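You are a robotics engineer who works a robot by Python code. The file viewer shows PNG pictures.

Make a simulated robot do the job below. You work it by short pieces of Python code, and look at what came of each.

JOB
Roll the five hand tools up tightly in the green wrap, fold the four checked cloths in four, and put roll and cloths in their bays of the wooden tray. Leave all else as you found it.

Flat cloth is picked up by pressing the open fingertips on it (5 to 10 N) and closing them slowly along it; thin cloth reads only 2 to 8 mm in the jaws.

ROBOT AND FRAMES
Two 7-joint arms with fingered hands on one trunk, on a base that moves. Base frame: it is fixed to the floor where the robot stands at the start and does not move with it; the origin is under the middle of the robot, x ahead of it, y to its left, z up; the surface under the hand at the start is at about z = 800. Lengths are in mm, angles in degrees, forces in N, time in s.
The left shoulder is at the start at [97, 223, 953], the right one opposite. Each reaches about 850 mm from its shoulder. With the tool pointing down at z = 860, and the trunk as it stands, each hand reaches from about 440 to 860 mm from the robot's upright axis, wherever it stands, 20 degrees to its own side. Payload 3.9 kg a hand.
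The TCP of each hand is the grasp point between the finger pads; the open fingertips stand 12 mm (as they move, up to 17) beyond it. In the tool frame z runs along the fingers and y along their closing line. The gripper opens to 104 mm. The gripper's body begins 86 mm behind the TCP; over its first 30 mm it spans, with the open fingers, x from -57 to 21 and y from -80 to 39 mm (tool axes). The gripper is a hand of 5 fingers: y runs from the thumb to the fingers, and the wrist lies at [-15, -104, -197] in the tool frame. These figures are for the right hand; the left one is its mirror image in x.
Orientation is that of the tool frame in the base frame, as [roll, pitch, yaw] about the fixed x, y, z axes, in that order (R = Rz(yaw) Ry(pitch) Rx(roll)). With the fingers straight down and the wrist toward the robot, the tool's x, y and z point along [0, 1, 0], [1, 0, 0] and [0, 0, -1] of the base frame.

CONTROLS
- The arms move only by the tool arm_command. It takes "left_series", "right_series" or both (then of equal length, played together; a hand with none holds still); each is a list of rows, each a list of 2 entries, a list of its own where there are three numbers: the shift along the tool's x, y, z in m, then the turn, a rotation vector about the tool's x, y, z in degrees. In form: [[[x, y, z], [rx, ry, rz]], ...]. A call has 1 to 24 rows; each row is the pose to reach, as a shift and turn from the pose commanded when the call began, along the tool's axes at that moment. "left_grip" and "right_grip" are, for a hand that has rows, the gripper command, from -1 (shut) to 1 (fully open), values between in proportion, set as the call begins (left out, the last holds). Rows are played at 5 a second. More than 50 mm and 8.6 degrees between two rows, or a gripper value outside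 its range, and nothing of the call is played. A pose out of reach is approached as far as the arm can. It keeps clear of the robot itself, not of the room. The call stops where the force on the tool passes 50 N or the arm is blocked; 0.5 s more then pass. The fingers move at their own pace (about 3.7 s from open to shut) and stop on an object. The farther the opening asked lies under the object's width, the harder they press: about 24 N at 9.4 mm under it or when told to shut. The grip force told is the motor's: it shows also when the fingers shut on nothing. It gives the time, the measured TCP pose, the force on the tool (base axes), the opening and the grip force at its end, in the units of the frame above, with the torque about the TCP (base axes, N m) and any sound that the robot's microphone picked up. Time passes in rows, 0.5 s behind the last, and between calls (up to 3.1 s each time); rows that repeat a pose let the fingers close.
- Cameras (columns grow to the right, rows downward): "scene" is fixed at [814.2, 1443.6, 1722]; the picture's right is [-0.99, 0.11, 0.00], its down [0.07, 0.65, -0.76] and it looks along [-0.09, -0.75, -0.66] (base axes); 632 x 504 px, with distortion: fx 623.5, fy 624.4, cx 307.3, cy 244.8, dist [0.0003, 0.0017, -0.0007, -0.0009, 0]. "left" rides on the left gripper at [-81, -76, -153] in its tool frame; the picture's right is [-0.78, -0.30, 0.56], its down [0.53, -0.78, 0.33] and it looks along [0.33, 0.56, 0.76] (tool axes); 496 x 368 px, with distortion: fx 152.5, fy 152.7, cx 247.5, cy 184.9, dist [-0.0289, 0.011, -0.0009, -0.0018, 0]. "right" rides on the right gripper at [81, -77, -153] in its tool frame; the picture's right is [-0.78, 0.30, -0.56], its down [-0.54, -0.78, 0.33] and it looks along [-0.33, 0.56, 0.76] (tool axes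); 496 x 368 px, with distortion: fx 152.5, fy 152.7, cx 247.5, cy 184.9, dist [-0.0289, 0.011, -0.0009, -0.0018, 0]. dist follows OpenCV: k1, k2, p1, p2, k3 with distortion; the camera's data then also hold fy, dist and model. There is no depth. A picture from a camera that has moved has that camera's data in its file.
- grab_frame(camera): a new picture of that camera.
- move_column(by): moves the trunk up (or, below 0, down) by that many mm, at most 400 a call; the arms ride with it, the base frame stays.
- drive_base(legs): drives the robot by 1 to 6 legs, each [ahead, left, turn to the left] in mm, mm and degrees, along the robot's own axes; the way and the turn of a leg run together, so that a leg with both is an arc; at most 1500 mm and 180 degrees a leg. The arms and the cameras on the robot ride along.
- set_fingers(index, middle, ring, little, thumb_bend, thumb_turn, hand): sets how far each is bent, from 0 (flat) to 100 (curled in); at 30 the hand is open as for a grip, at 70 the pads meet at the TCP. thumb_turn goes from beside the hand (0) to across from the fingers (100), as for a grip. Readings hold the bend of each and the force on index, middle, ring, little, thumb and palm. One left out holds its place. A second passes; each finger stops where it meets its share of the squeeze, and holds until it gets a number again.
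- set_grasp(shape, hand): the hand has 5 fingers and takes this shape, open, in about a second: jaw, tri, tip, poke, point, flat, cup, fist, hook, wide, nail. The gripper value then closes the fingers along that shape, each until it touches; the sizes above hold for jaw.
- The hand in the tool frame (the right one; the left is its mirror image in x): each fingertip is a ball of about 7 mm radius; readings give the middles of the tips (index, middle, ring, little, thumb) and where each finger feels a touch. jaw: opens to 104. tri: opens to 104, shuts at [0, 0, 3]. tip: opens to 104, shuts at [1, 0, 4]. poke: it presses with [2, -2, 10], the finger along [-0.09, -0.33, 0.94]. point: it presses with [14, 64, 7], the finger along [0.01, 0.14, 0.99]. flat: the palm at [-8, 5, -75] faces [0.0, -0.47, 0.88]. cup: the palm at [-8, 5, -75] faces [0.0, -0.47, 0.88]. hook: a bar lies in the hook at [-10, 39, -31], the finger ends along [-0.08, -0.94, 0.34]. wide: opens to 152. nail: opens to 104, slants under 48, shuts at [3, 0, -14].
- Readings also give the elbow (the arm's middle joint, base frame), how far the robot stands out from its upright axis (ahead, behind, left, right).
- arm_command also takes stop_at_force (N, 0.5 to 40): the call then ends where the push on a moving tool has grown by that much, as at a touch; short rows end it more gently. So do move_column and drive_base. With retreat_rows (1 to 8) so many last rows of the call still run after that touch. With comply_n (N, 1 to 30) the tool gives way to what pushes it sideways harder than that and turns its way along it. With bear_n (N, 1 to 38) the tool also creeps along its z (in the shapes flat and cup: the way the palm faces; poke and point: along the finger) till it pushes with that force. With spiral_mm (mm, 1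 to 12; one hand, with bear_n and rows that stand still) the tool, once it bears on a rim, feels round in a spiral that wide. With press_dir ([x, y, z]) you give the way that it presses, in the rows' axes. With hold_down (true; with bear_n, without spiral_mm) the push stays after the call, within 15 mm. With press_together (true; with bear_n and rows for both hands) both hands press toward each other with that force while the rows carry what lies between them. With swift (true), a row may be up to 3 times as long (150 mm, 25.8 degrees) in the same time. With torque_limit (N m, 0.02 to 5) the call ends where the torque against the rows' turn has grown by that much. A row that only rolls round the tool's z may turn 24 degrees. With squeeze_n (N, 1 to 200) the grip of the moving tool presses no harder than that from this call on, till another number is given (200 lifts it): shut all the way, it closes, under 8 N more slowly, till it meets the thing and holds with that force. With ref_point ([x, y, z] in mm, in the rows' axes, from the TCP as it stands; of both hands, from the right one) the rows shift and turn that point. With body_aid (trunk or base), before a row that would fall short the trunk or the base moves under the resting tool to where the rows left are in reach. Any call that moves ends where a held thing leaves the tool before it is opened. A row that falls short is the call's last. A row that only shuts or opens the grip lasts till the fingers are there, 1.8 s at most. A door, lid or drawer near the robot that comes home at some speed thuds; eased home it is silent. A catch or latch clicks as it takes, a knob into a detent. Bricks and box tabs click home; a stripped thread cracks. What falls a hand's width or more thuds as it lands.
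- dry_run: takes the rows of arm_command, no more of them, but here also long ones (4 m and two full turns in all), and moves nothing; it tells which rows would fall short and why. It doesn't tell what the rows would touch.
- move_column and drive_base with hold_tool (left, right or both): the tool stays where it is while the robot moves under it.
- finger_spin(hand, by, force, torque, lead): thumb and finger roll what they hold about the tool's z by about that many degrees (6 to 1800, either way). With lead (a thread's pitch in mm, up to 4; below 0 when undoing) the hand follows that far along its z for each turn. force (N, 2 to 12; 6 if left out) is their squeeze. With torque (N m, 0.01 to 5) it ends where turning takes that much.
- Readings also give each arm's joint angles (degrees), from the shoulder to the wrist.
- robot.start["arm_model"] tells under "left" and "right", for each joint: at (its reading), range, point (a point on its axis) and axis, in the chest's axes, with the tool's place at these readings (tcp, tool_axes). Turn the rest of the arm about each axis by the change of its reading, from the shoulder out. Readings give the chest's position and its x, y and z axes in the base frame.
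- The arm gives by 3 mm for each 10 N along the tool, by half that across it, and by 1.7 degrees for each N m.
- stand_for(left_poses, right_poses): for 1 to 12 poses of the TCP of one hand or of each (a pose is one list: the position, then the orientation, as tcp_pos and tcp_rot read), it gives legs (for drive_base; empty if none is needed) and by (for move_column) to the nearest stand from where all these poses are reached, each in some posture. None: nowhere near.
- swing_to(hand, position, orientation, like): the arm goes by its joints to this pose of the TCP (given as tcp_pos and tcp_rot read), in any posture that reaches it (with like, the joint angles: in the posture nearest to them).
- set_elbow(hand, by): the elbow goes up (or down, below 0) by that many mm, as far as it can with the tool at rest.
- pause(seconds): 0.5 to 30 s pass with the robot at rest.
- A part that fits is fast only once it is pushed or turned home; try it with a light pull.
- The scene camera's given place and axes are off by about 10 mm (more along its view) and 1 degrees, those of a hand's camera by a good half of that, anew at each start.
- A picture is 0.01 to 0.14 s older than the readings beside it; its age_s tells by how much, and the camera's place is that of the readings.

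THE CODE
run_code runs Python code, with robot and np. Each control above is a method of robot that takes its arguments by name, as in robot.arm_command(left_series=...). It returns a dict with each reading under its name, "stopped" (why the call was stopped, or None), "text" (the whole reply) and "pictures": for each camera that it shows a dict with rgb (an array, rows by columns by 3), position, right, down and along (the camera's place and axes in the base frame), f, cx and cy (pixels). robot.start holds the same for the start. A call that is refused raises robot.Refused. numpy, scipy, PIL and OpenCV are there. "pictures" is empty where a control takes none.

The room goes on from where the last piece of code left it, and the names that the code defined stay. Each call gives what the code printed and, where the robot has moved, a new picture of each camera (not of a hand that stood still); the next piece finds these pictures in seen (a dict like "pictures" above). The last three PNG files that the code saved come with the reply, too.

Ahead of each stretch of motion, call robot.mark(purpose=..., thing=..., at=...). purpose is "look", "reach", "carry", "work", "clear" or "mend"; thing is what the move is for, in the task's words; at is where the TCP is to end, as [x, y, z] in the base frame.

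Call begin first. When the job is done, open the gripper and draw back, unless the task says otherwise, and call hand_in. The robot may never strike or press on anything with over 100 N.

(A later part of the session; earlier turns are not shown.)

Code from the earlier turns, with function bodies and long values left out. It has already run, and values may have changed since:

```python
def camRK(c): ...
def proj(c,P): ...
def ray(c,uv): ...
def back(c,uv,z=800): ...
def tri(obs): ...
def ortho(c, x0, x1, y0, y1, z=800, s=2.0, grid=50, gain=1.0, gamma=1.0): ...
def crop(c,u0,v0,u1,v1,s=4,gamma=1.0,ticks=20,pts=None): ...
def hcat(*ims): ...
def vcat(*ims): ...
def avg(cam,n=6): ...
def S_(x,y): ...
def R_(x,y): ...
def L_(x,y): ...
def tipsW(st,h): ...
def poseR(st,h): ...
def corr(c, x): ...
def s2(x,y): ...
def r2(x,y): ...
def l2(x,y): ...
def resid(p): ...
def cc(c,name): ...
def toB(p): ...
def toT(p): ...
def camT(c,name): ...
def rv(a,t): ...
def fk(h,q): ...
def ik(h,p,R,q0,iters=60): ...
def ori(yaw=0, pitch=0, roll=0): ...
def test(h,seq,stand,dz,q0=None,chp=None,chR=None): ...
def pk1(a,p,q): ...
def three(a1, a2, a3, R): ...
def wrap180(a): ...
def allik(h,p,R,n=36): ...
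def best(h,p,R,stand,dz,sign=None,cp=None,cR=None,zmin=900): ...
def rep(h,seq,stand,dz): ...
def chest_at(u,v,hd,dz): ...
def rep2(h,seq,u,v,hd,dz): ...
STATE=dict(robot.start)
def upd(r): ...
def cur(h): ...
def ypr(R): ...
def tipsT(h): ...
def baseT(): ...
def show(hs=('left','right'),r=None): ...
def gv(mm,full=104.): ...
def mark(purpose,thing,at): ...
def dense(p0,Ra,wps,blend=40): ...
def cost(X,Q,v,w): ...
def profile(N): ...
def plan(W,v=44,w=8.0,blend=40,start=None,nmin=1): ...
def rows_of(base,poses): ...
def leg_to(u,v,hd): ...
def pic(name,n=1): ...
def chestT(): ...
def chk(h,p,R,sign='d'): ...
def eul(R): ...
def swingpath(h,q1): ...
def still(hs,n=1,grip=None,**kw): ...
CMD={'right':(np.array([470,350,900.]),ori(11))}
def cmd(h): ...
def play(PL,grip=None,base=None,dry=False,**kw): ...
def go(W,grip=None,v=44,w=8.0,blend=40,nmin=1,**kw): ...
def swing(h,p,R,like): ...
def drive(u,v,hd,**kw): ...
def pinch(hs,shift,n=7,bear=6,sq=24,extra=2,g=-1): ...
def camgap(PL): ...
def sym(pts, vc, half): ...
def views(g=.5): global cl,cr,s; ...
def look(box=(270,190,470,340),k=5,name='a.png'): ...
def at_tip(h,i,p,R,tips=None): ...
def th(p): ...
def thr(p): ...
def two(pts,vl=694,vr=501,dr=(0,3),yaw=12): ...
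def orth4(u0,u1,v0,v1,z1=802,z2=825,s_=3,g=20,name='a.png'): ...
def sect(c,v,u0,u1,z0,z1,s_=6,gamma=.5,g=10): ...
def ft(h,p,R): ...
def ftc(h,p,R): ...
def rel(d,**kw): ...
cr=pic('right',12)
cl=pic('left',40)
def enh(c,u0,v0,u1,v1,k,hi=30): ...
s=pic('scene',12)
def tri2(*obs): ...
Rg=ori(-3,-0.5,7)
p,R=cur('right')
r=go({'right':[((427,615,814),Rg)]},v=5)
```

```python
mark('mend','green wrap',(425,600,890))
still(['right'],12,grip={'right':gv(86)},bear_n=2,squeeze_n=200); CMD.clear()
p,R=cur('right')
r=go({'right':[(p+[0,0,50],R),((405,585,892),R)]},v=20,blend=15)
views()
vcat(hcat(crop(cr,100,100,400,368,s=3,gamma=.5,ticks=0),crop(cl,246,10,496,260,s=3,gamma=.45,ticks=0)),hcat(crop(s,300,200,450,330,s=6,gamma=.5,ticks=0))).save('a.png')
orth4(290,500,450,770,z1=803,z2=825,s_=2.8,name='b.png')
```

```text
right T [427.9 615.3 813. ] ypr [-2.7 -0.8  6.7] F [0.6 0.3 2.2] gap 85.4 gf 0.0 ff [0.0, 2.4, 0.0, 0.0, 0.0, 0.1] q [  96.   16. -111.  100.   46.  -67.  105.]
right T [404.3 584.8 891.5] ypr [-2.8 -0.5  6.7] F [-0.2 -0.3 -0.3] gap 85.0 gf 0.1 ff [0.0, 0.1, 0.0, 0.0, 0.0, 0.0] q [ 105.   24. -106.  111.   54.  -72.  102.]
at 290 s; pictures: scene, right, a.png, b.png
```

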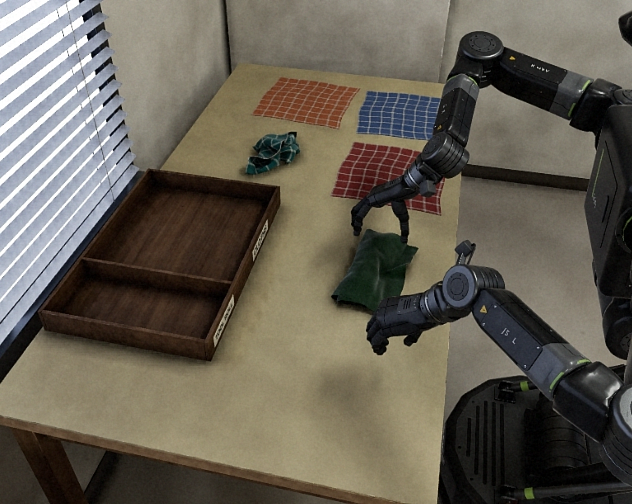

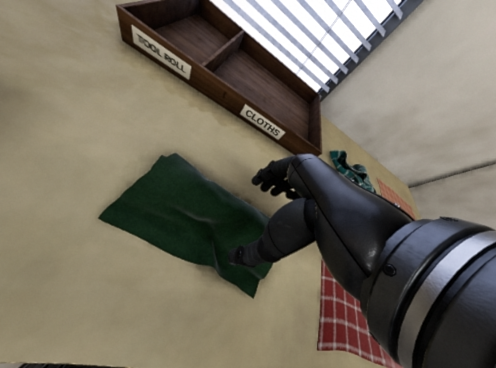

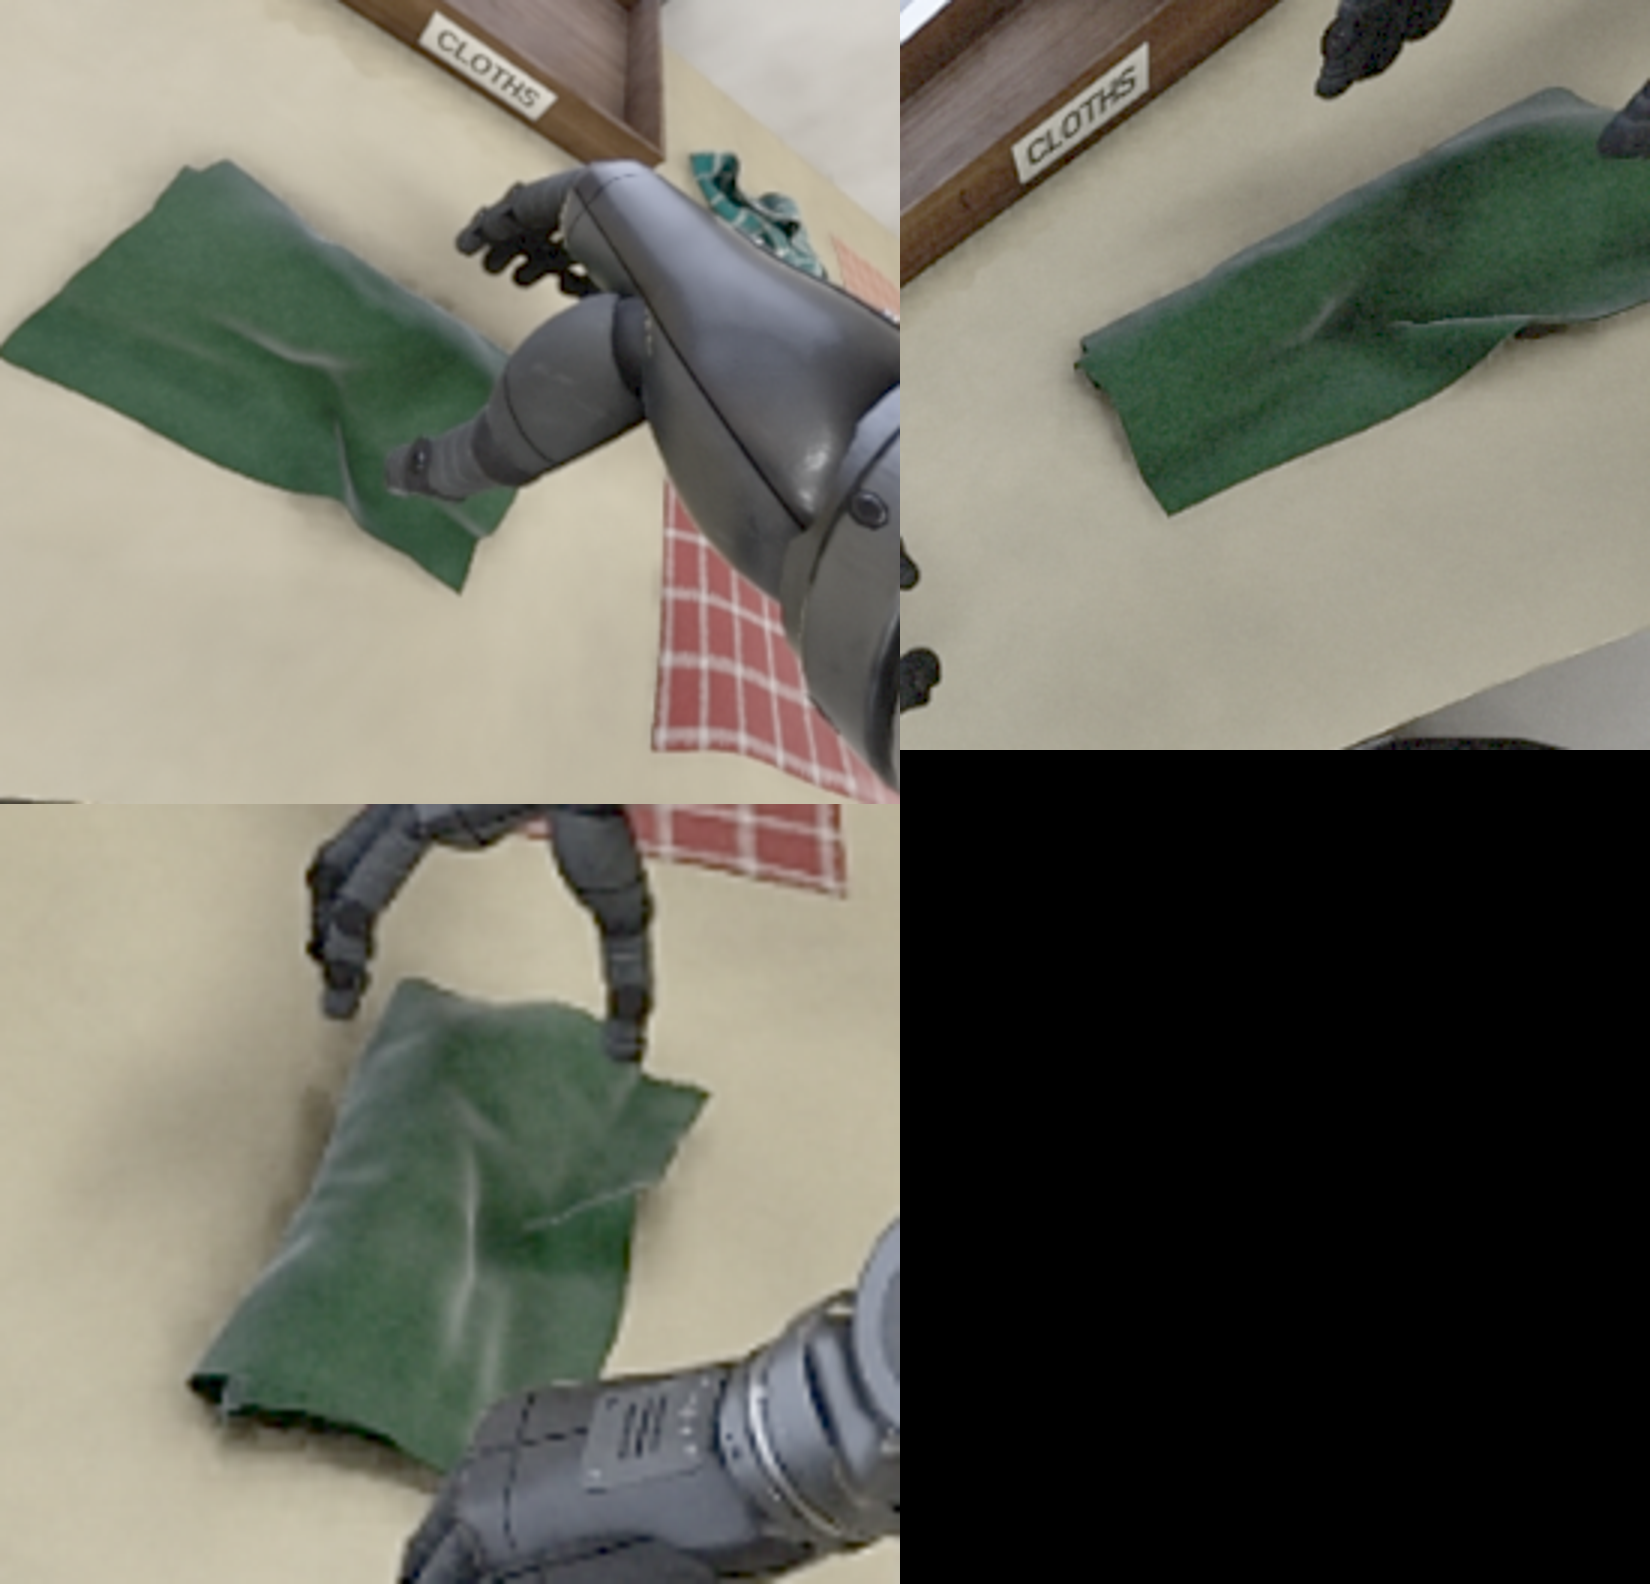

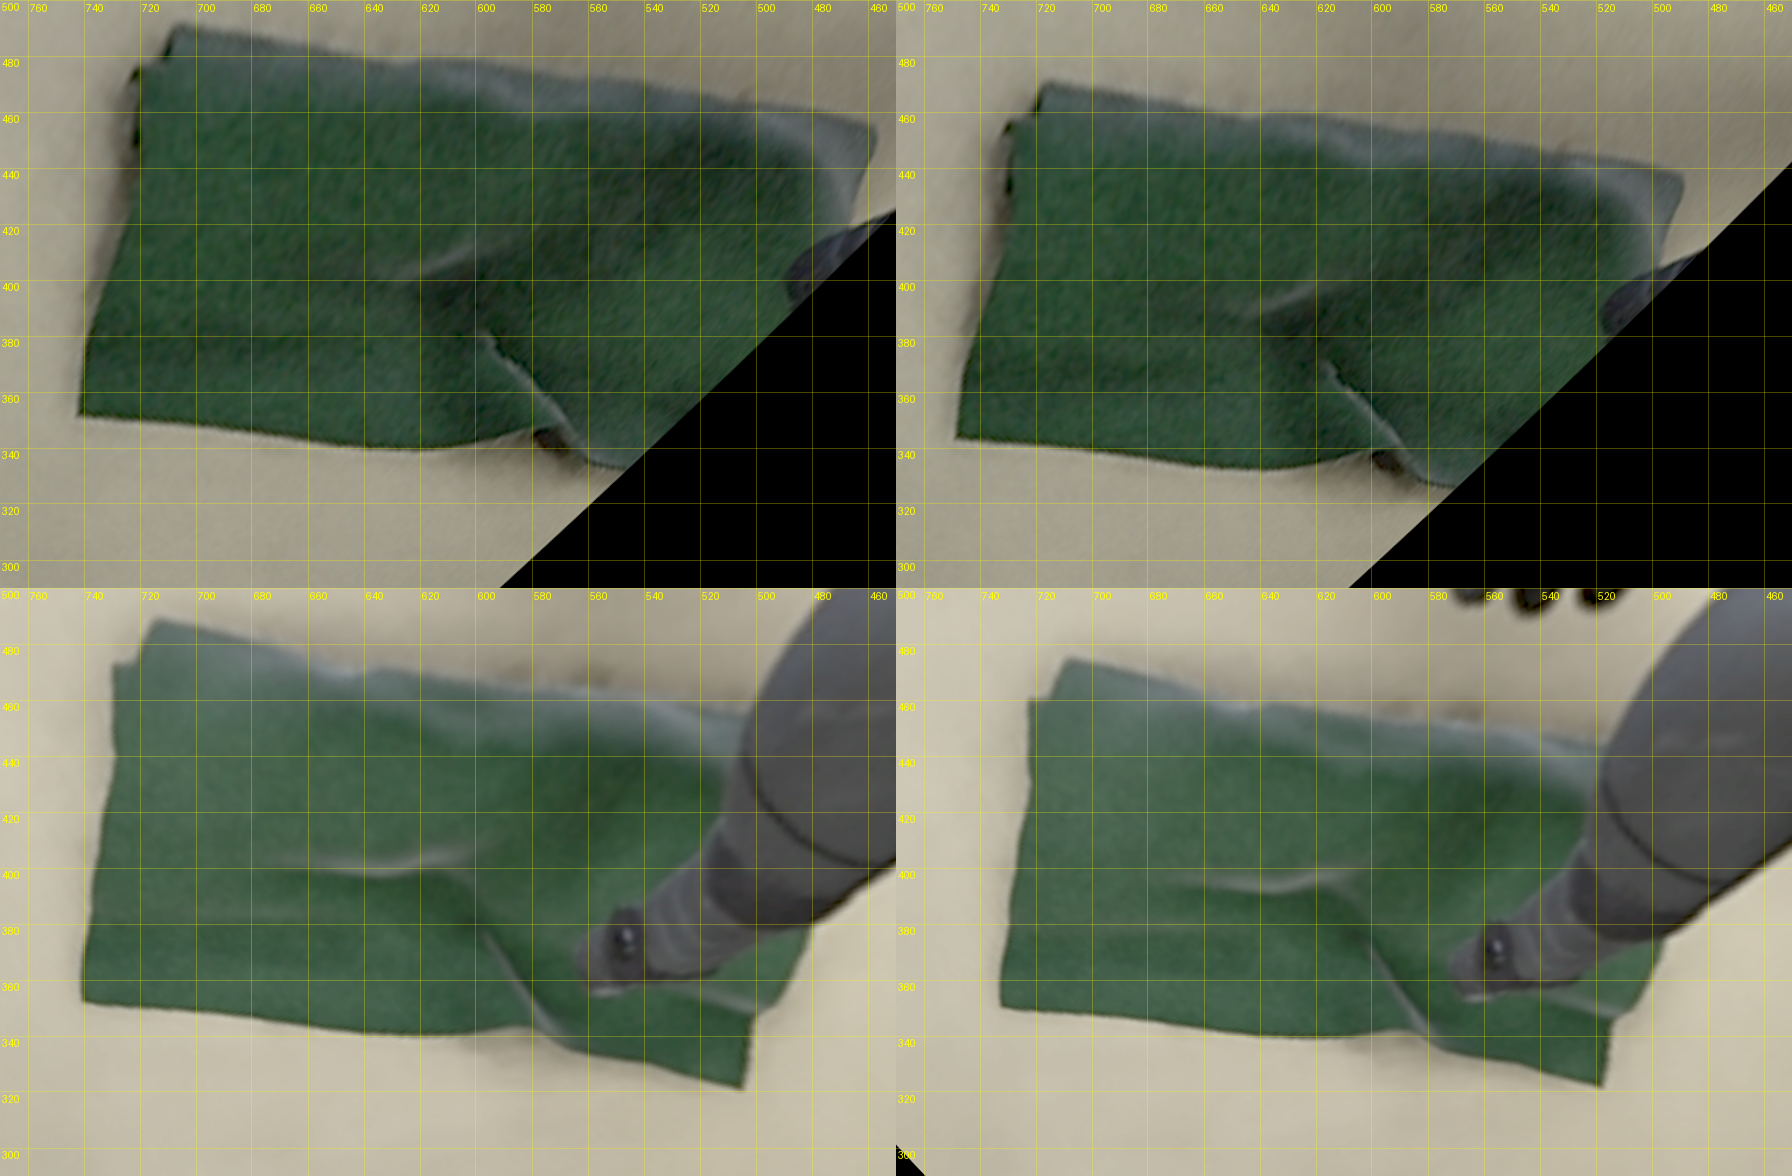

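```python
print(show())
RL=ori(-14,0,-2); RR=ori(5,0,6)
W={'left':[((350,780,888),None),((376,716,866),RL),((377.5,713,848),RL),((377.5,713,834),RL)],
   'right':[((372,545,886),None),((348,523,868),RR),((347,522,852),RR),((347,522,843),RR)]}
PL=plan(W,v=16,w=7,start={h:cmd(h) for h in W},blend=20)
print(len(PL['right']),camgap(PL))
assert camgap(PL)>62
mark('mend','green wrap',(362,618,836))
r=play(PL,grip={'left':gv(28),'right':gv(26)})
print(tipsT('left'));print(tipsT('right'))
views()
vcat(hcat(crop(cr,100,60,330,280,s=3.8,gamma=.5,ticks=0),crop(cl,166,60,396,280,s=3.8,gamma=.45,ticks=0)),crop(s,300,200,450,330,s=6,gamma=.5,ticks=0)).save('a.png')
orth4(290,500,450,770,z1=803,z2=820,s_=2.8,name='b.png')
```

```text
left T [334.9 870.1 891. ] ypr [-3.1 -0.1 -8.1] F [ 0.  -0.1  0. ] gap 23.4 gf 0.0 ff [0.0, 0.1, 0.0, 0.0, 0.2, 0.1] q [ 84.  79. -84. 131.  59. -59.  59.]
right T [404.3 584.8 891.5] ypr [-2.8 -0.5  6.7] F [-0.2 -0.3 -0.3] gap 85.0 gf 0.1 ff [0.0, 0.1, 0.0, 0.0, 0.0, 0.0] q [ 105.   24. -106.  111.   54.  -72.  102.]
None
14 81.76261186146047
left T [378.1 713.6 834.7] ypr [-14.1  -0.1  -2. ] F [0.1 0.  0. ] gap 26.6 gf 0.0 ff [0.0, 0.0, 0.0, 0.0, 0.1, 0.0] q [ 80.  46. -89. 121.  43. -69.  68.]
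right T [345.9 521.3 842.8] ypr [4.9 0.1 6.1] F [-0.2 -0.1 -0.4] gap 27.3 gf 0.0 ff [0.0, 0.0, 0.1, 0.1, 0.0, 0.0] q [ 102.   38. -113.  126.   43.  -67.  101.]
[[396.6 702.7 829.8]
 [401.5 719.6 829.6]
 [405.7 735.5 832.8]
 [411.7 749.  845.1]
 [356.9 719.3 831.5]]
[[365.7 528.4 839.7]
 [367.  512.6 837.9]
 [368.8 496.  839.1]
 [372.4 478.6 850. ]
 [324.6 519.8 840.2]]
at 294 s; pictures: scene, right, left, a.png, b.png
```

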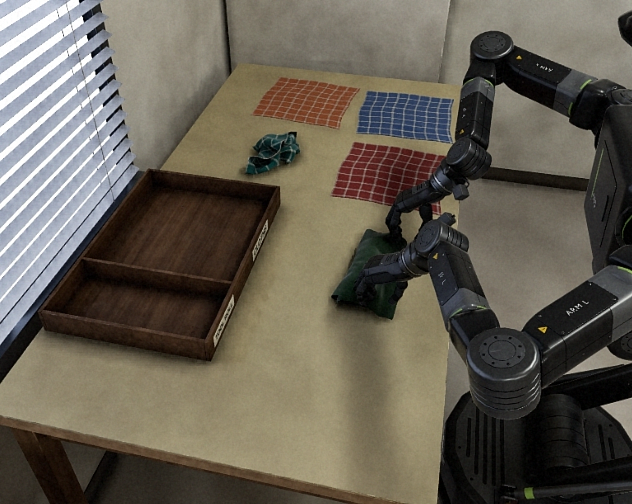

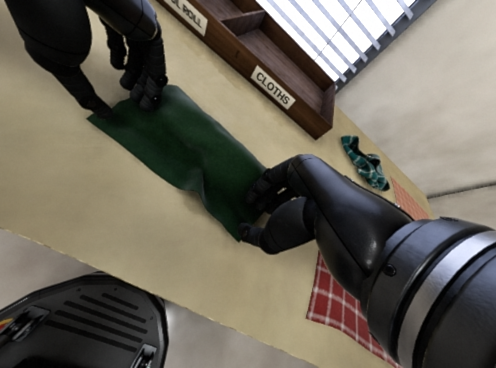

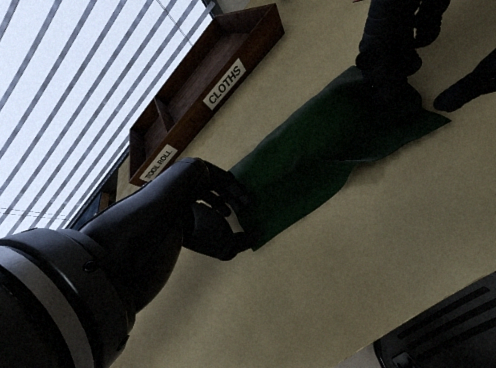

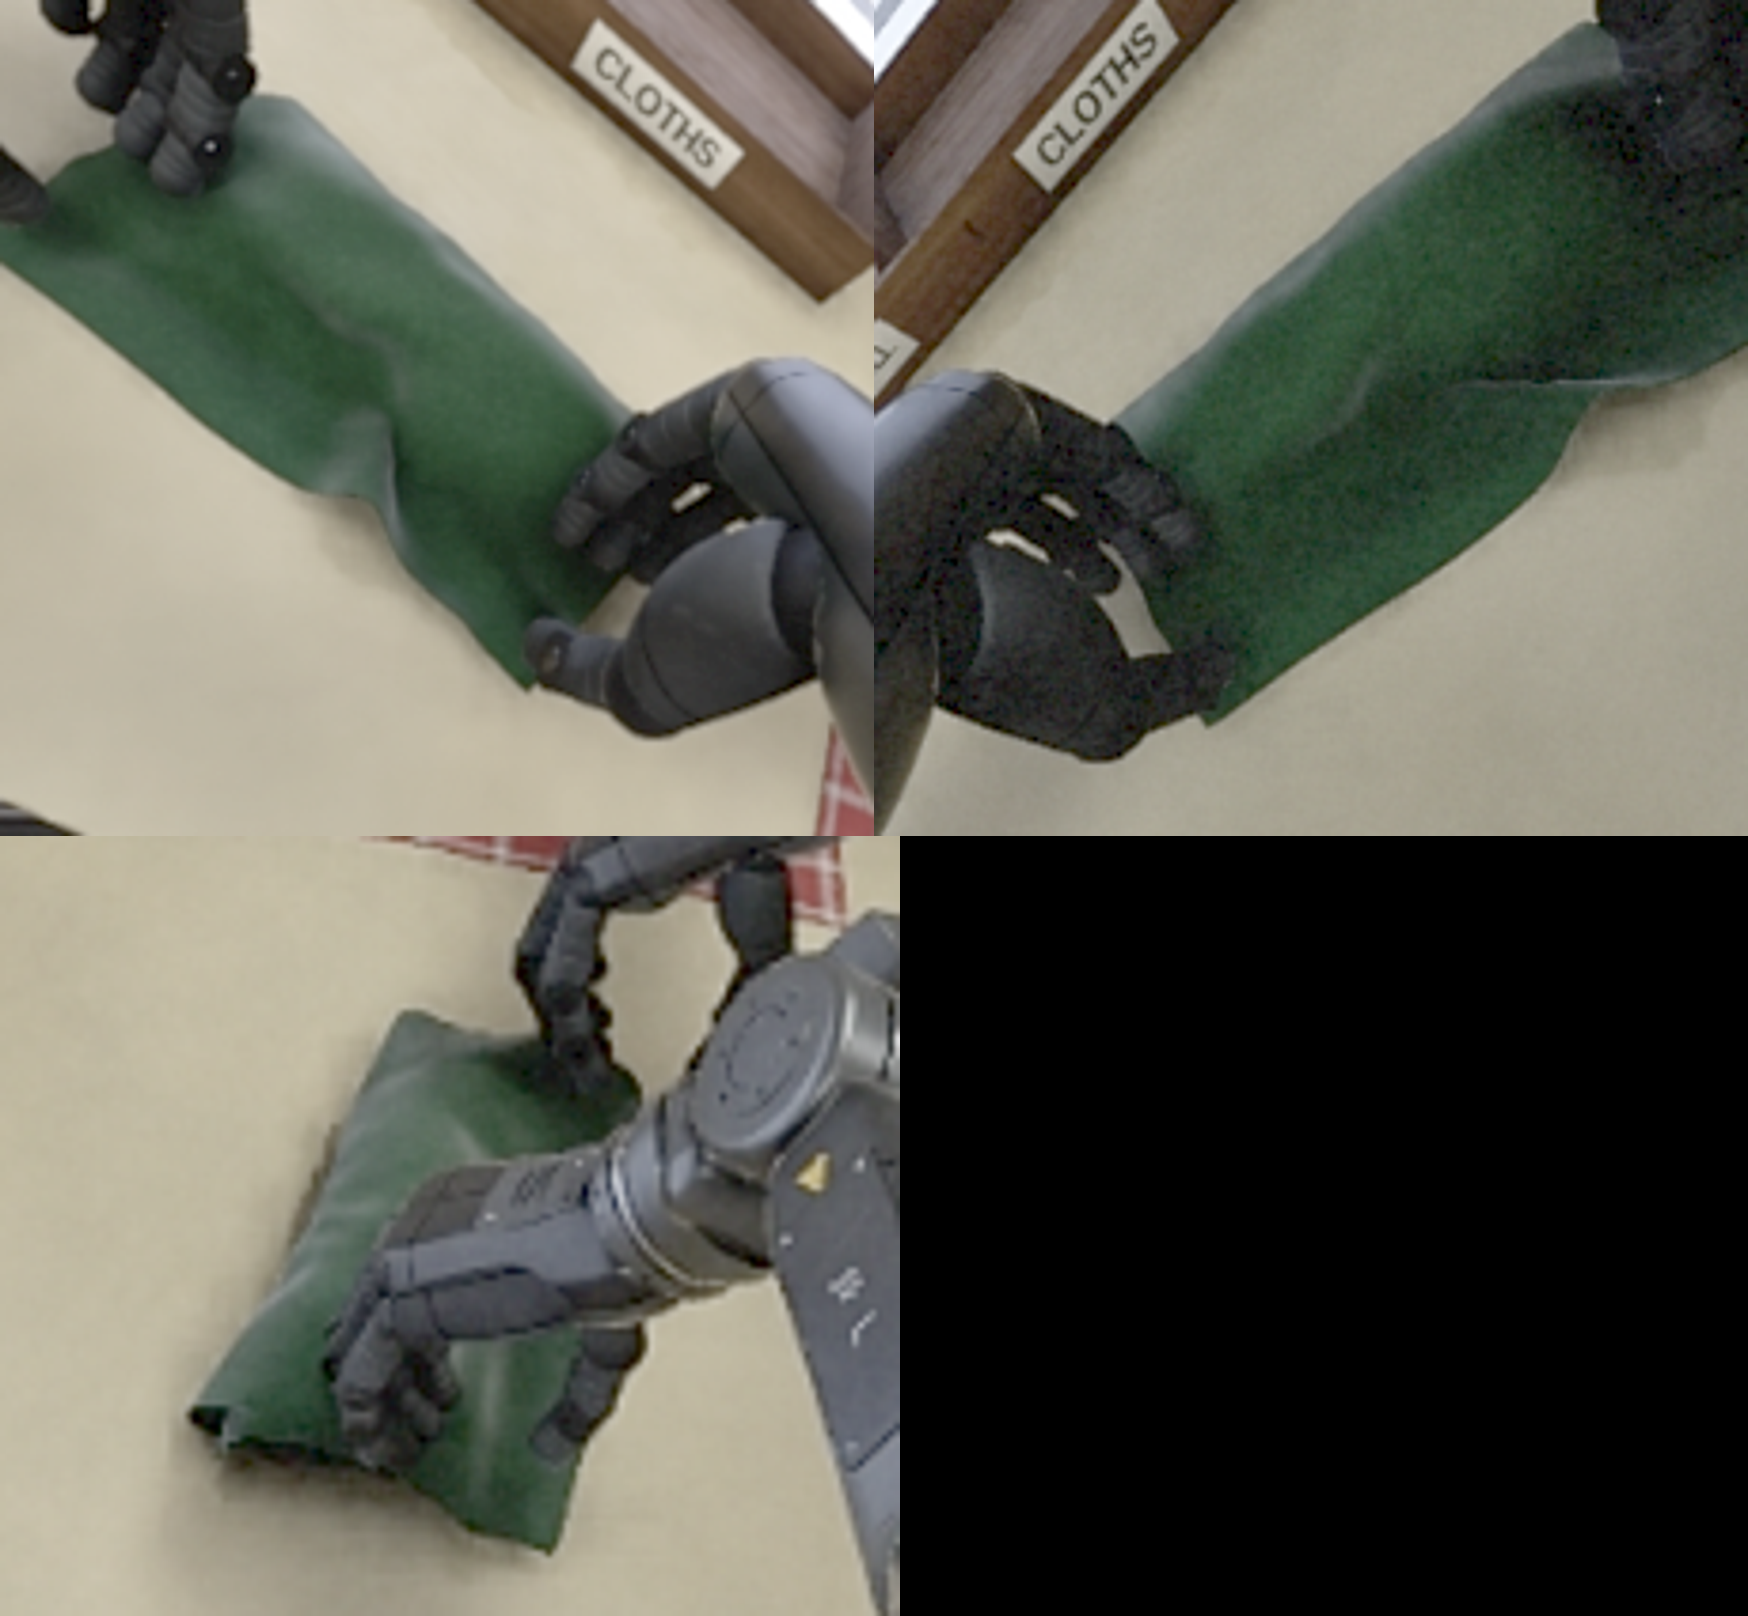

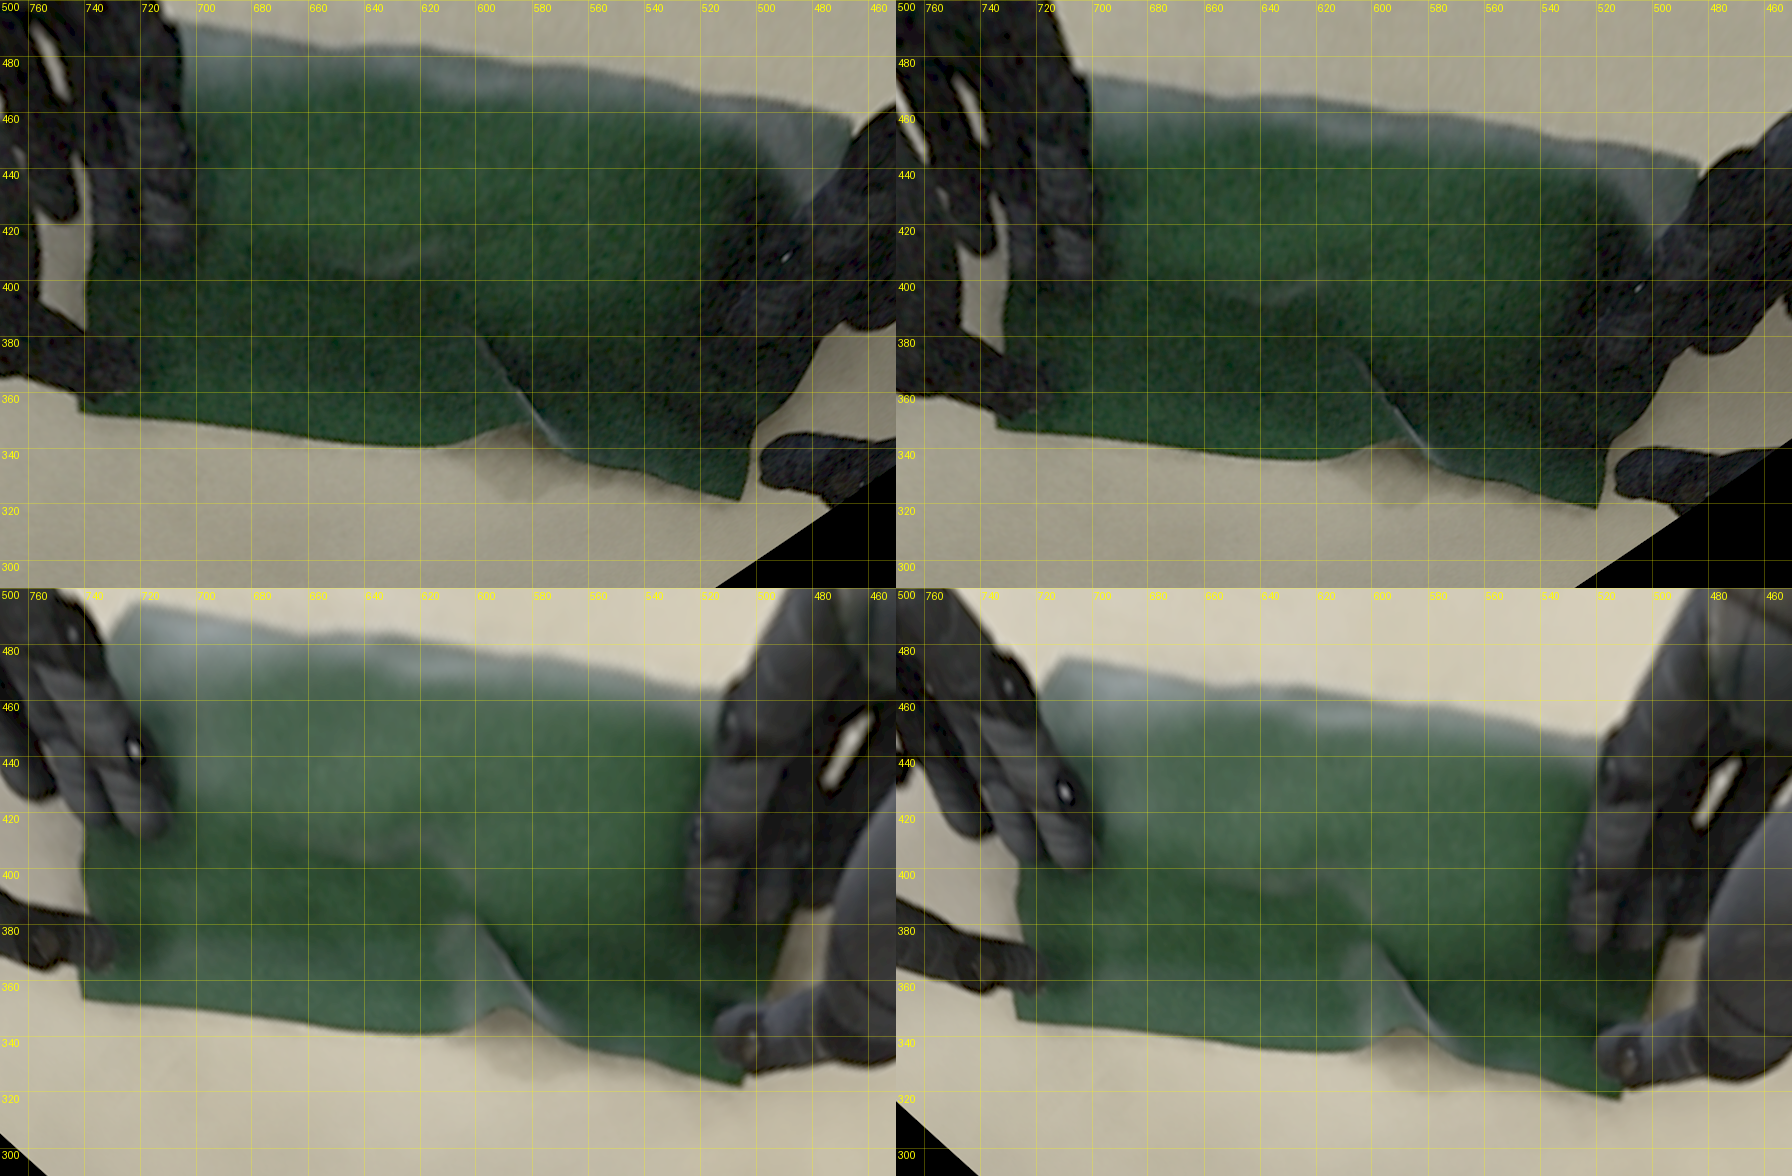

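```python
views()
print(tipsT('left')); print(tipsT('right'))
orth4(280,540,440,790,z1=803,z2=820,s_=2,name='a.png')
```

```text
[[396.6 702.7 829.8]
 [401.5 719.6 829.6]
 [405.7 735.5 832.8]
 [411.7 749.  845.1]
 [356.9 719.3 831.5]]
[[365.7 528.4 839.7]
 [367.  512.6 837.9]
 [368.8 496.  839.1]
 [372.4 478.6 850. ]
 [324.6 519.8 840.2]]
at 294 s; pictures: a.png
```

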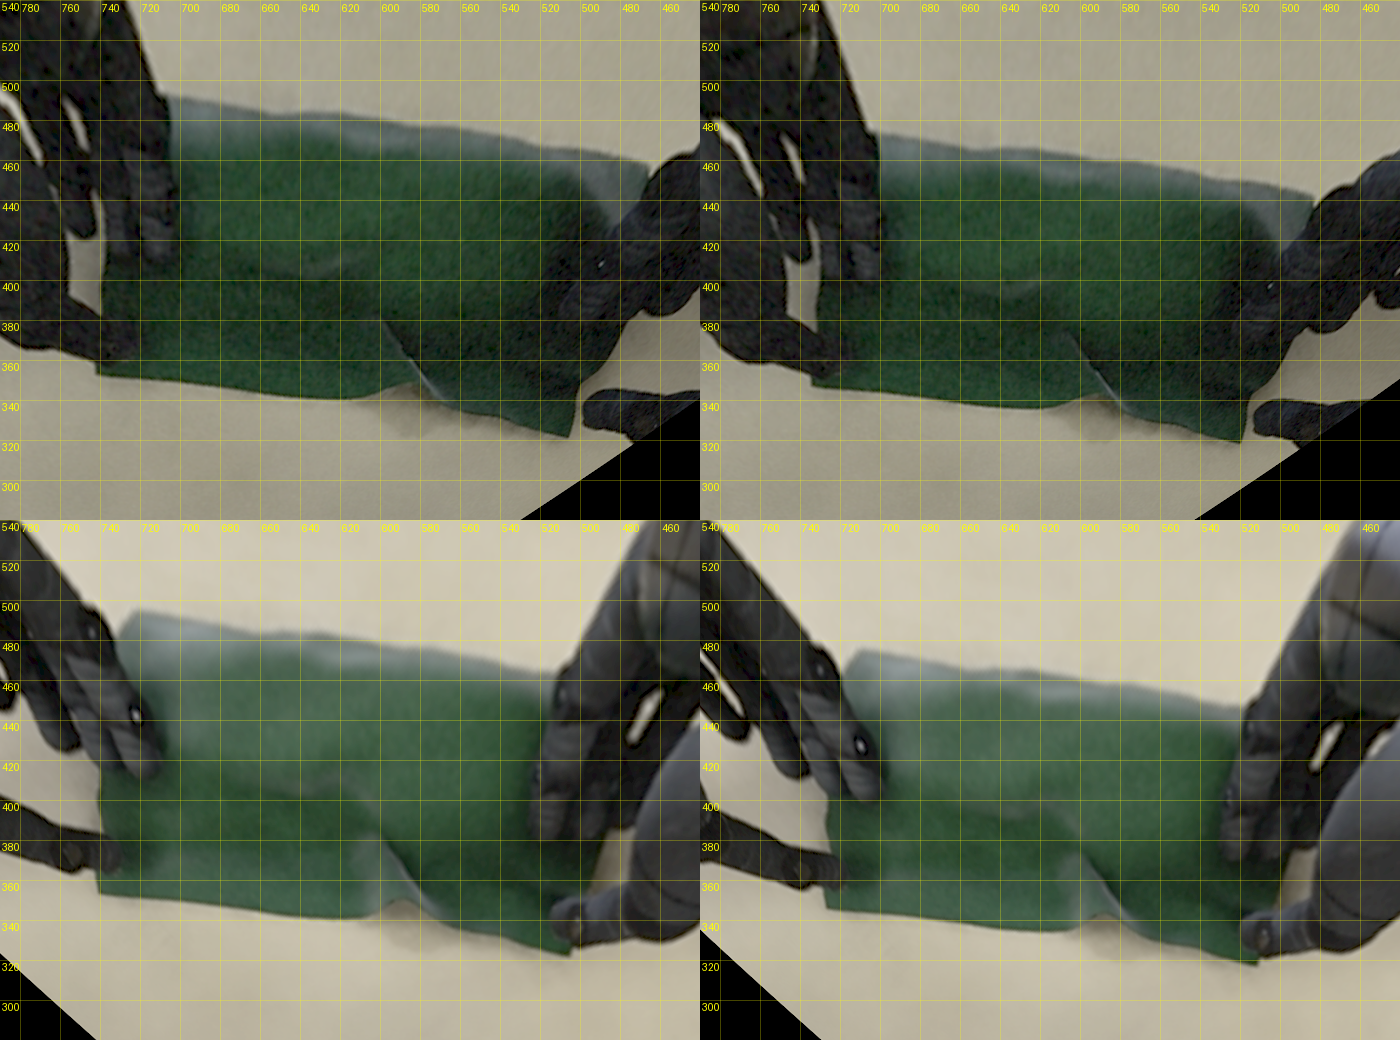

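```python
from PIL import Image
views()
look()
```

```text
at 294 s; pictures: a.png
```

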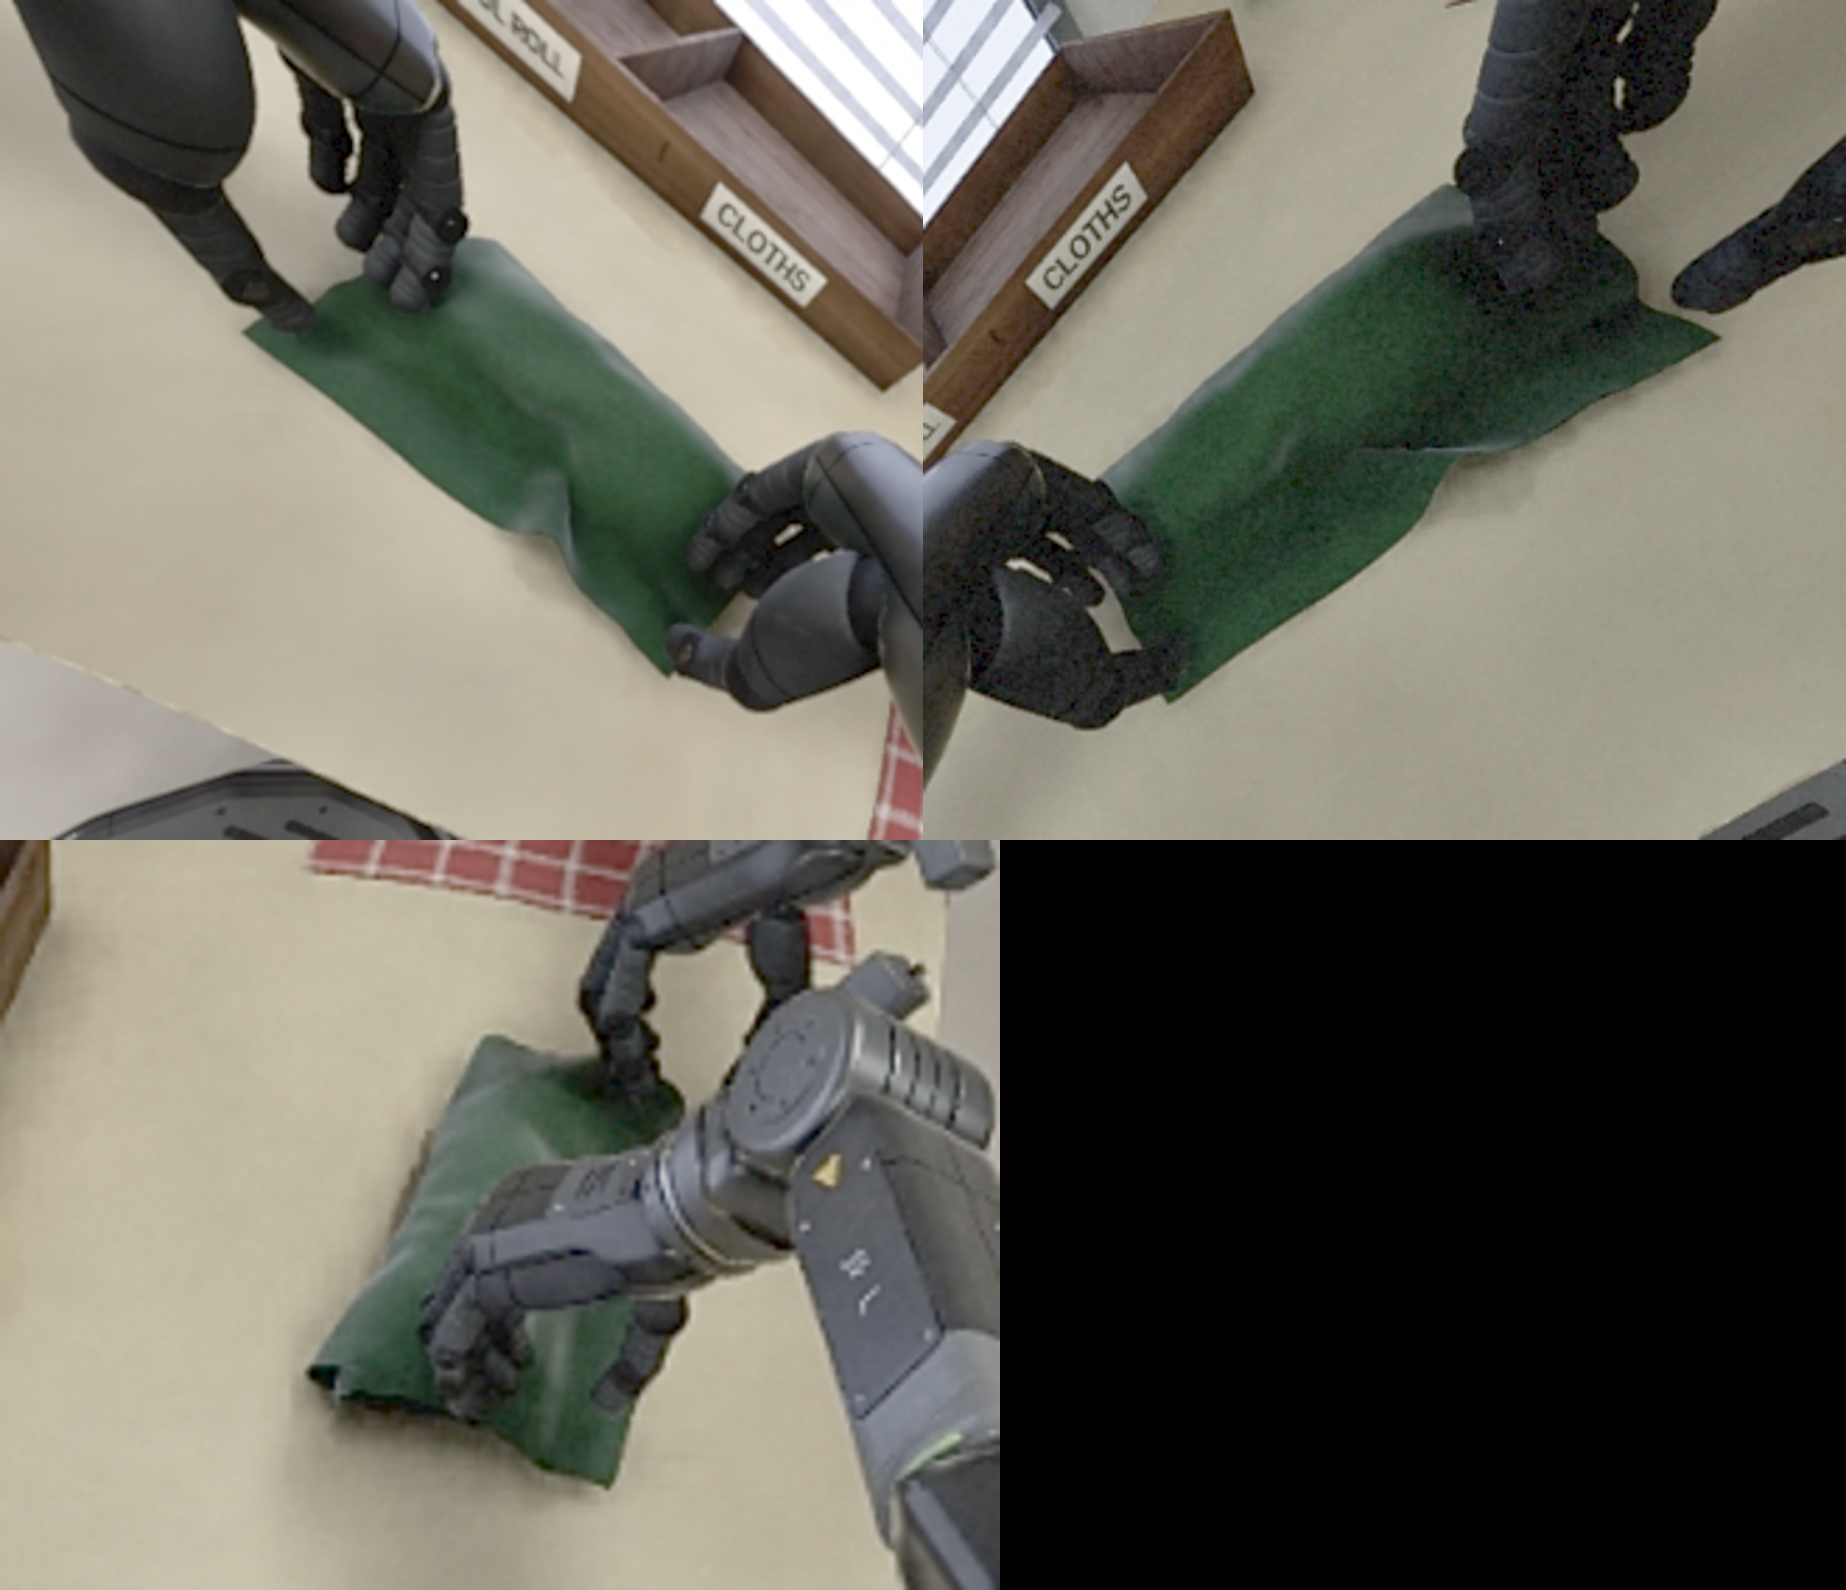

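```python
mark('mend','green wrap',(378,713.6,815))
pl,Rl=cmd('left'); pr,Rr=cmd('right')
r=go({'left':[((377,713.6,815),Rl)],'right':[((349,522,815),Rr)]},v=8,stop_at_force=3)
print(tipsT('left')); print(tipsT('right'))
print({k:v for k,v in STATE.items() if 'finger' in k and 'tips' not in k})
look()
```

```text
STOPPED: stopped in row 3 (right hand): the force on the tool changed by as much as was asked; the commanded pose now lies on the row's line, as far along as the tool got
left T [378.  713.5 827.8] ypr [-14.1  -0.1  -2. ] F [-0.1 -0.1  0.1] gap 26.6 gf 0.1 ff [0.0, 0.0, 0.0, 0.0, 0.0, 0.1] q [ 80.  46. -89. 120.  42. -68.  69.]
right T [347.  522.1 832.1] ypr [4.9 0.  6.1] F [-0.3 -0.2  2. ] gap 27.3 gf 0.1 ff [0.0, 0.0, 0.0, 0.0, 0.0, 0.1] q [ 100.   37. -114.  126.   41.  -67.  101.]
[[396.5 702.6 822.9]
 [401.4 719.5 822.7]
 [405.6 735.4 825.9]
 [411.6 749.  838.2]
 [356.8 719.3 824.6]]
[[366.8 529.2 829.1]
 [366.9 513.6 828.3]
 [369.2 497.  829. ]
 [373.5 479.4 839.4]
 [325.7 520.6 829.4]]
{'left_finger_gap': 26.6, 'left_finger forces': [0.0, 0.0, 0.0, 0.0, 0.0, 0.1], 'right_finger_gap': 27.3, 'right_finger forces': [0.0, 0.0, 0.0, 0.0, 0.0, 0.1]}
at 296 s; pictures: scene, right, left, a.png
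```

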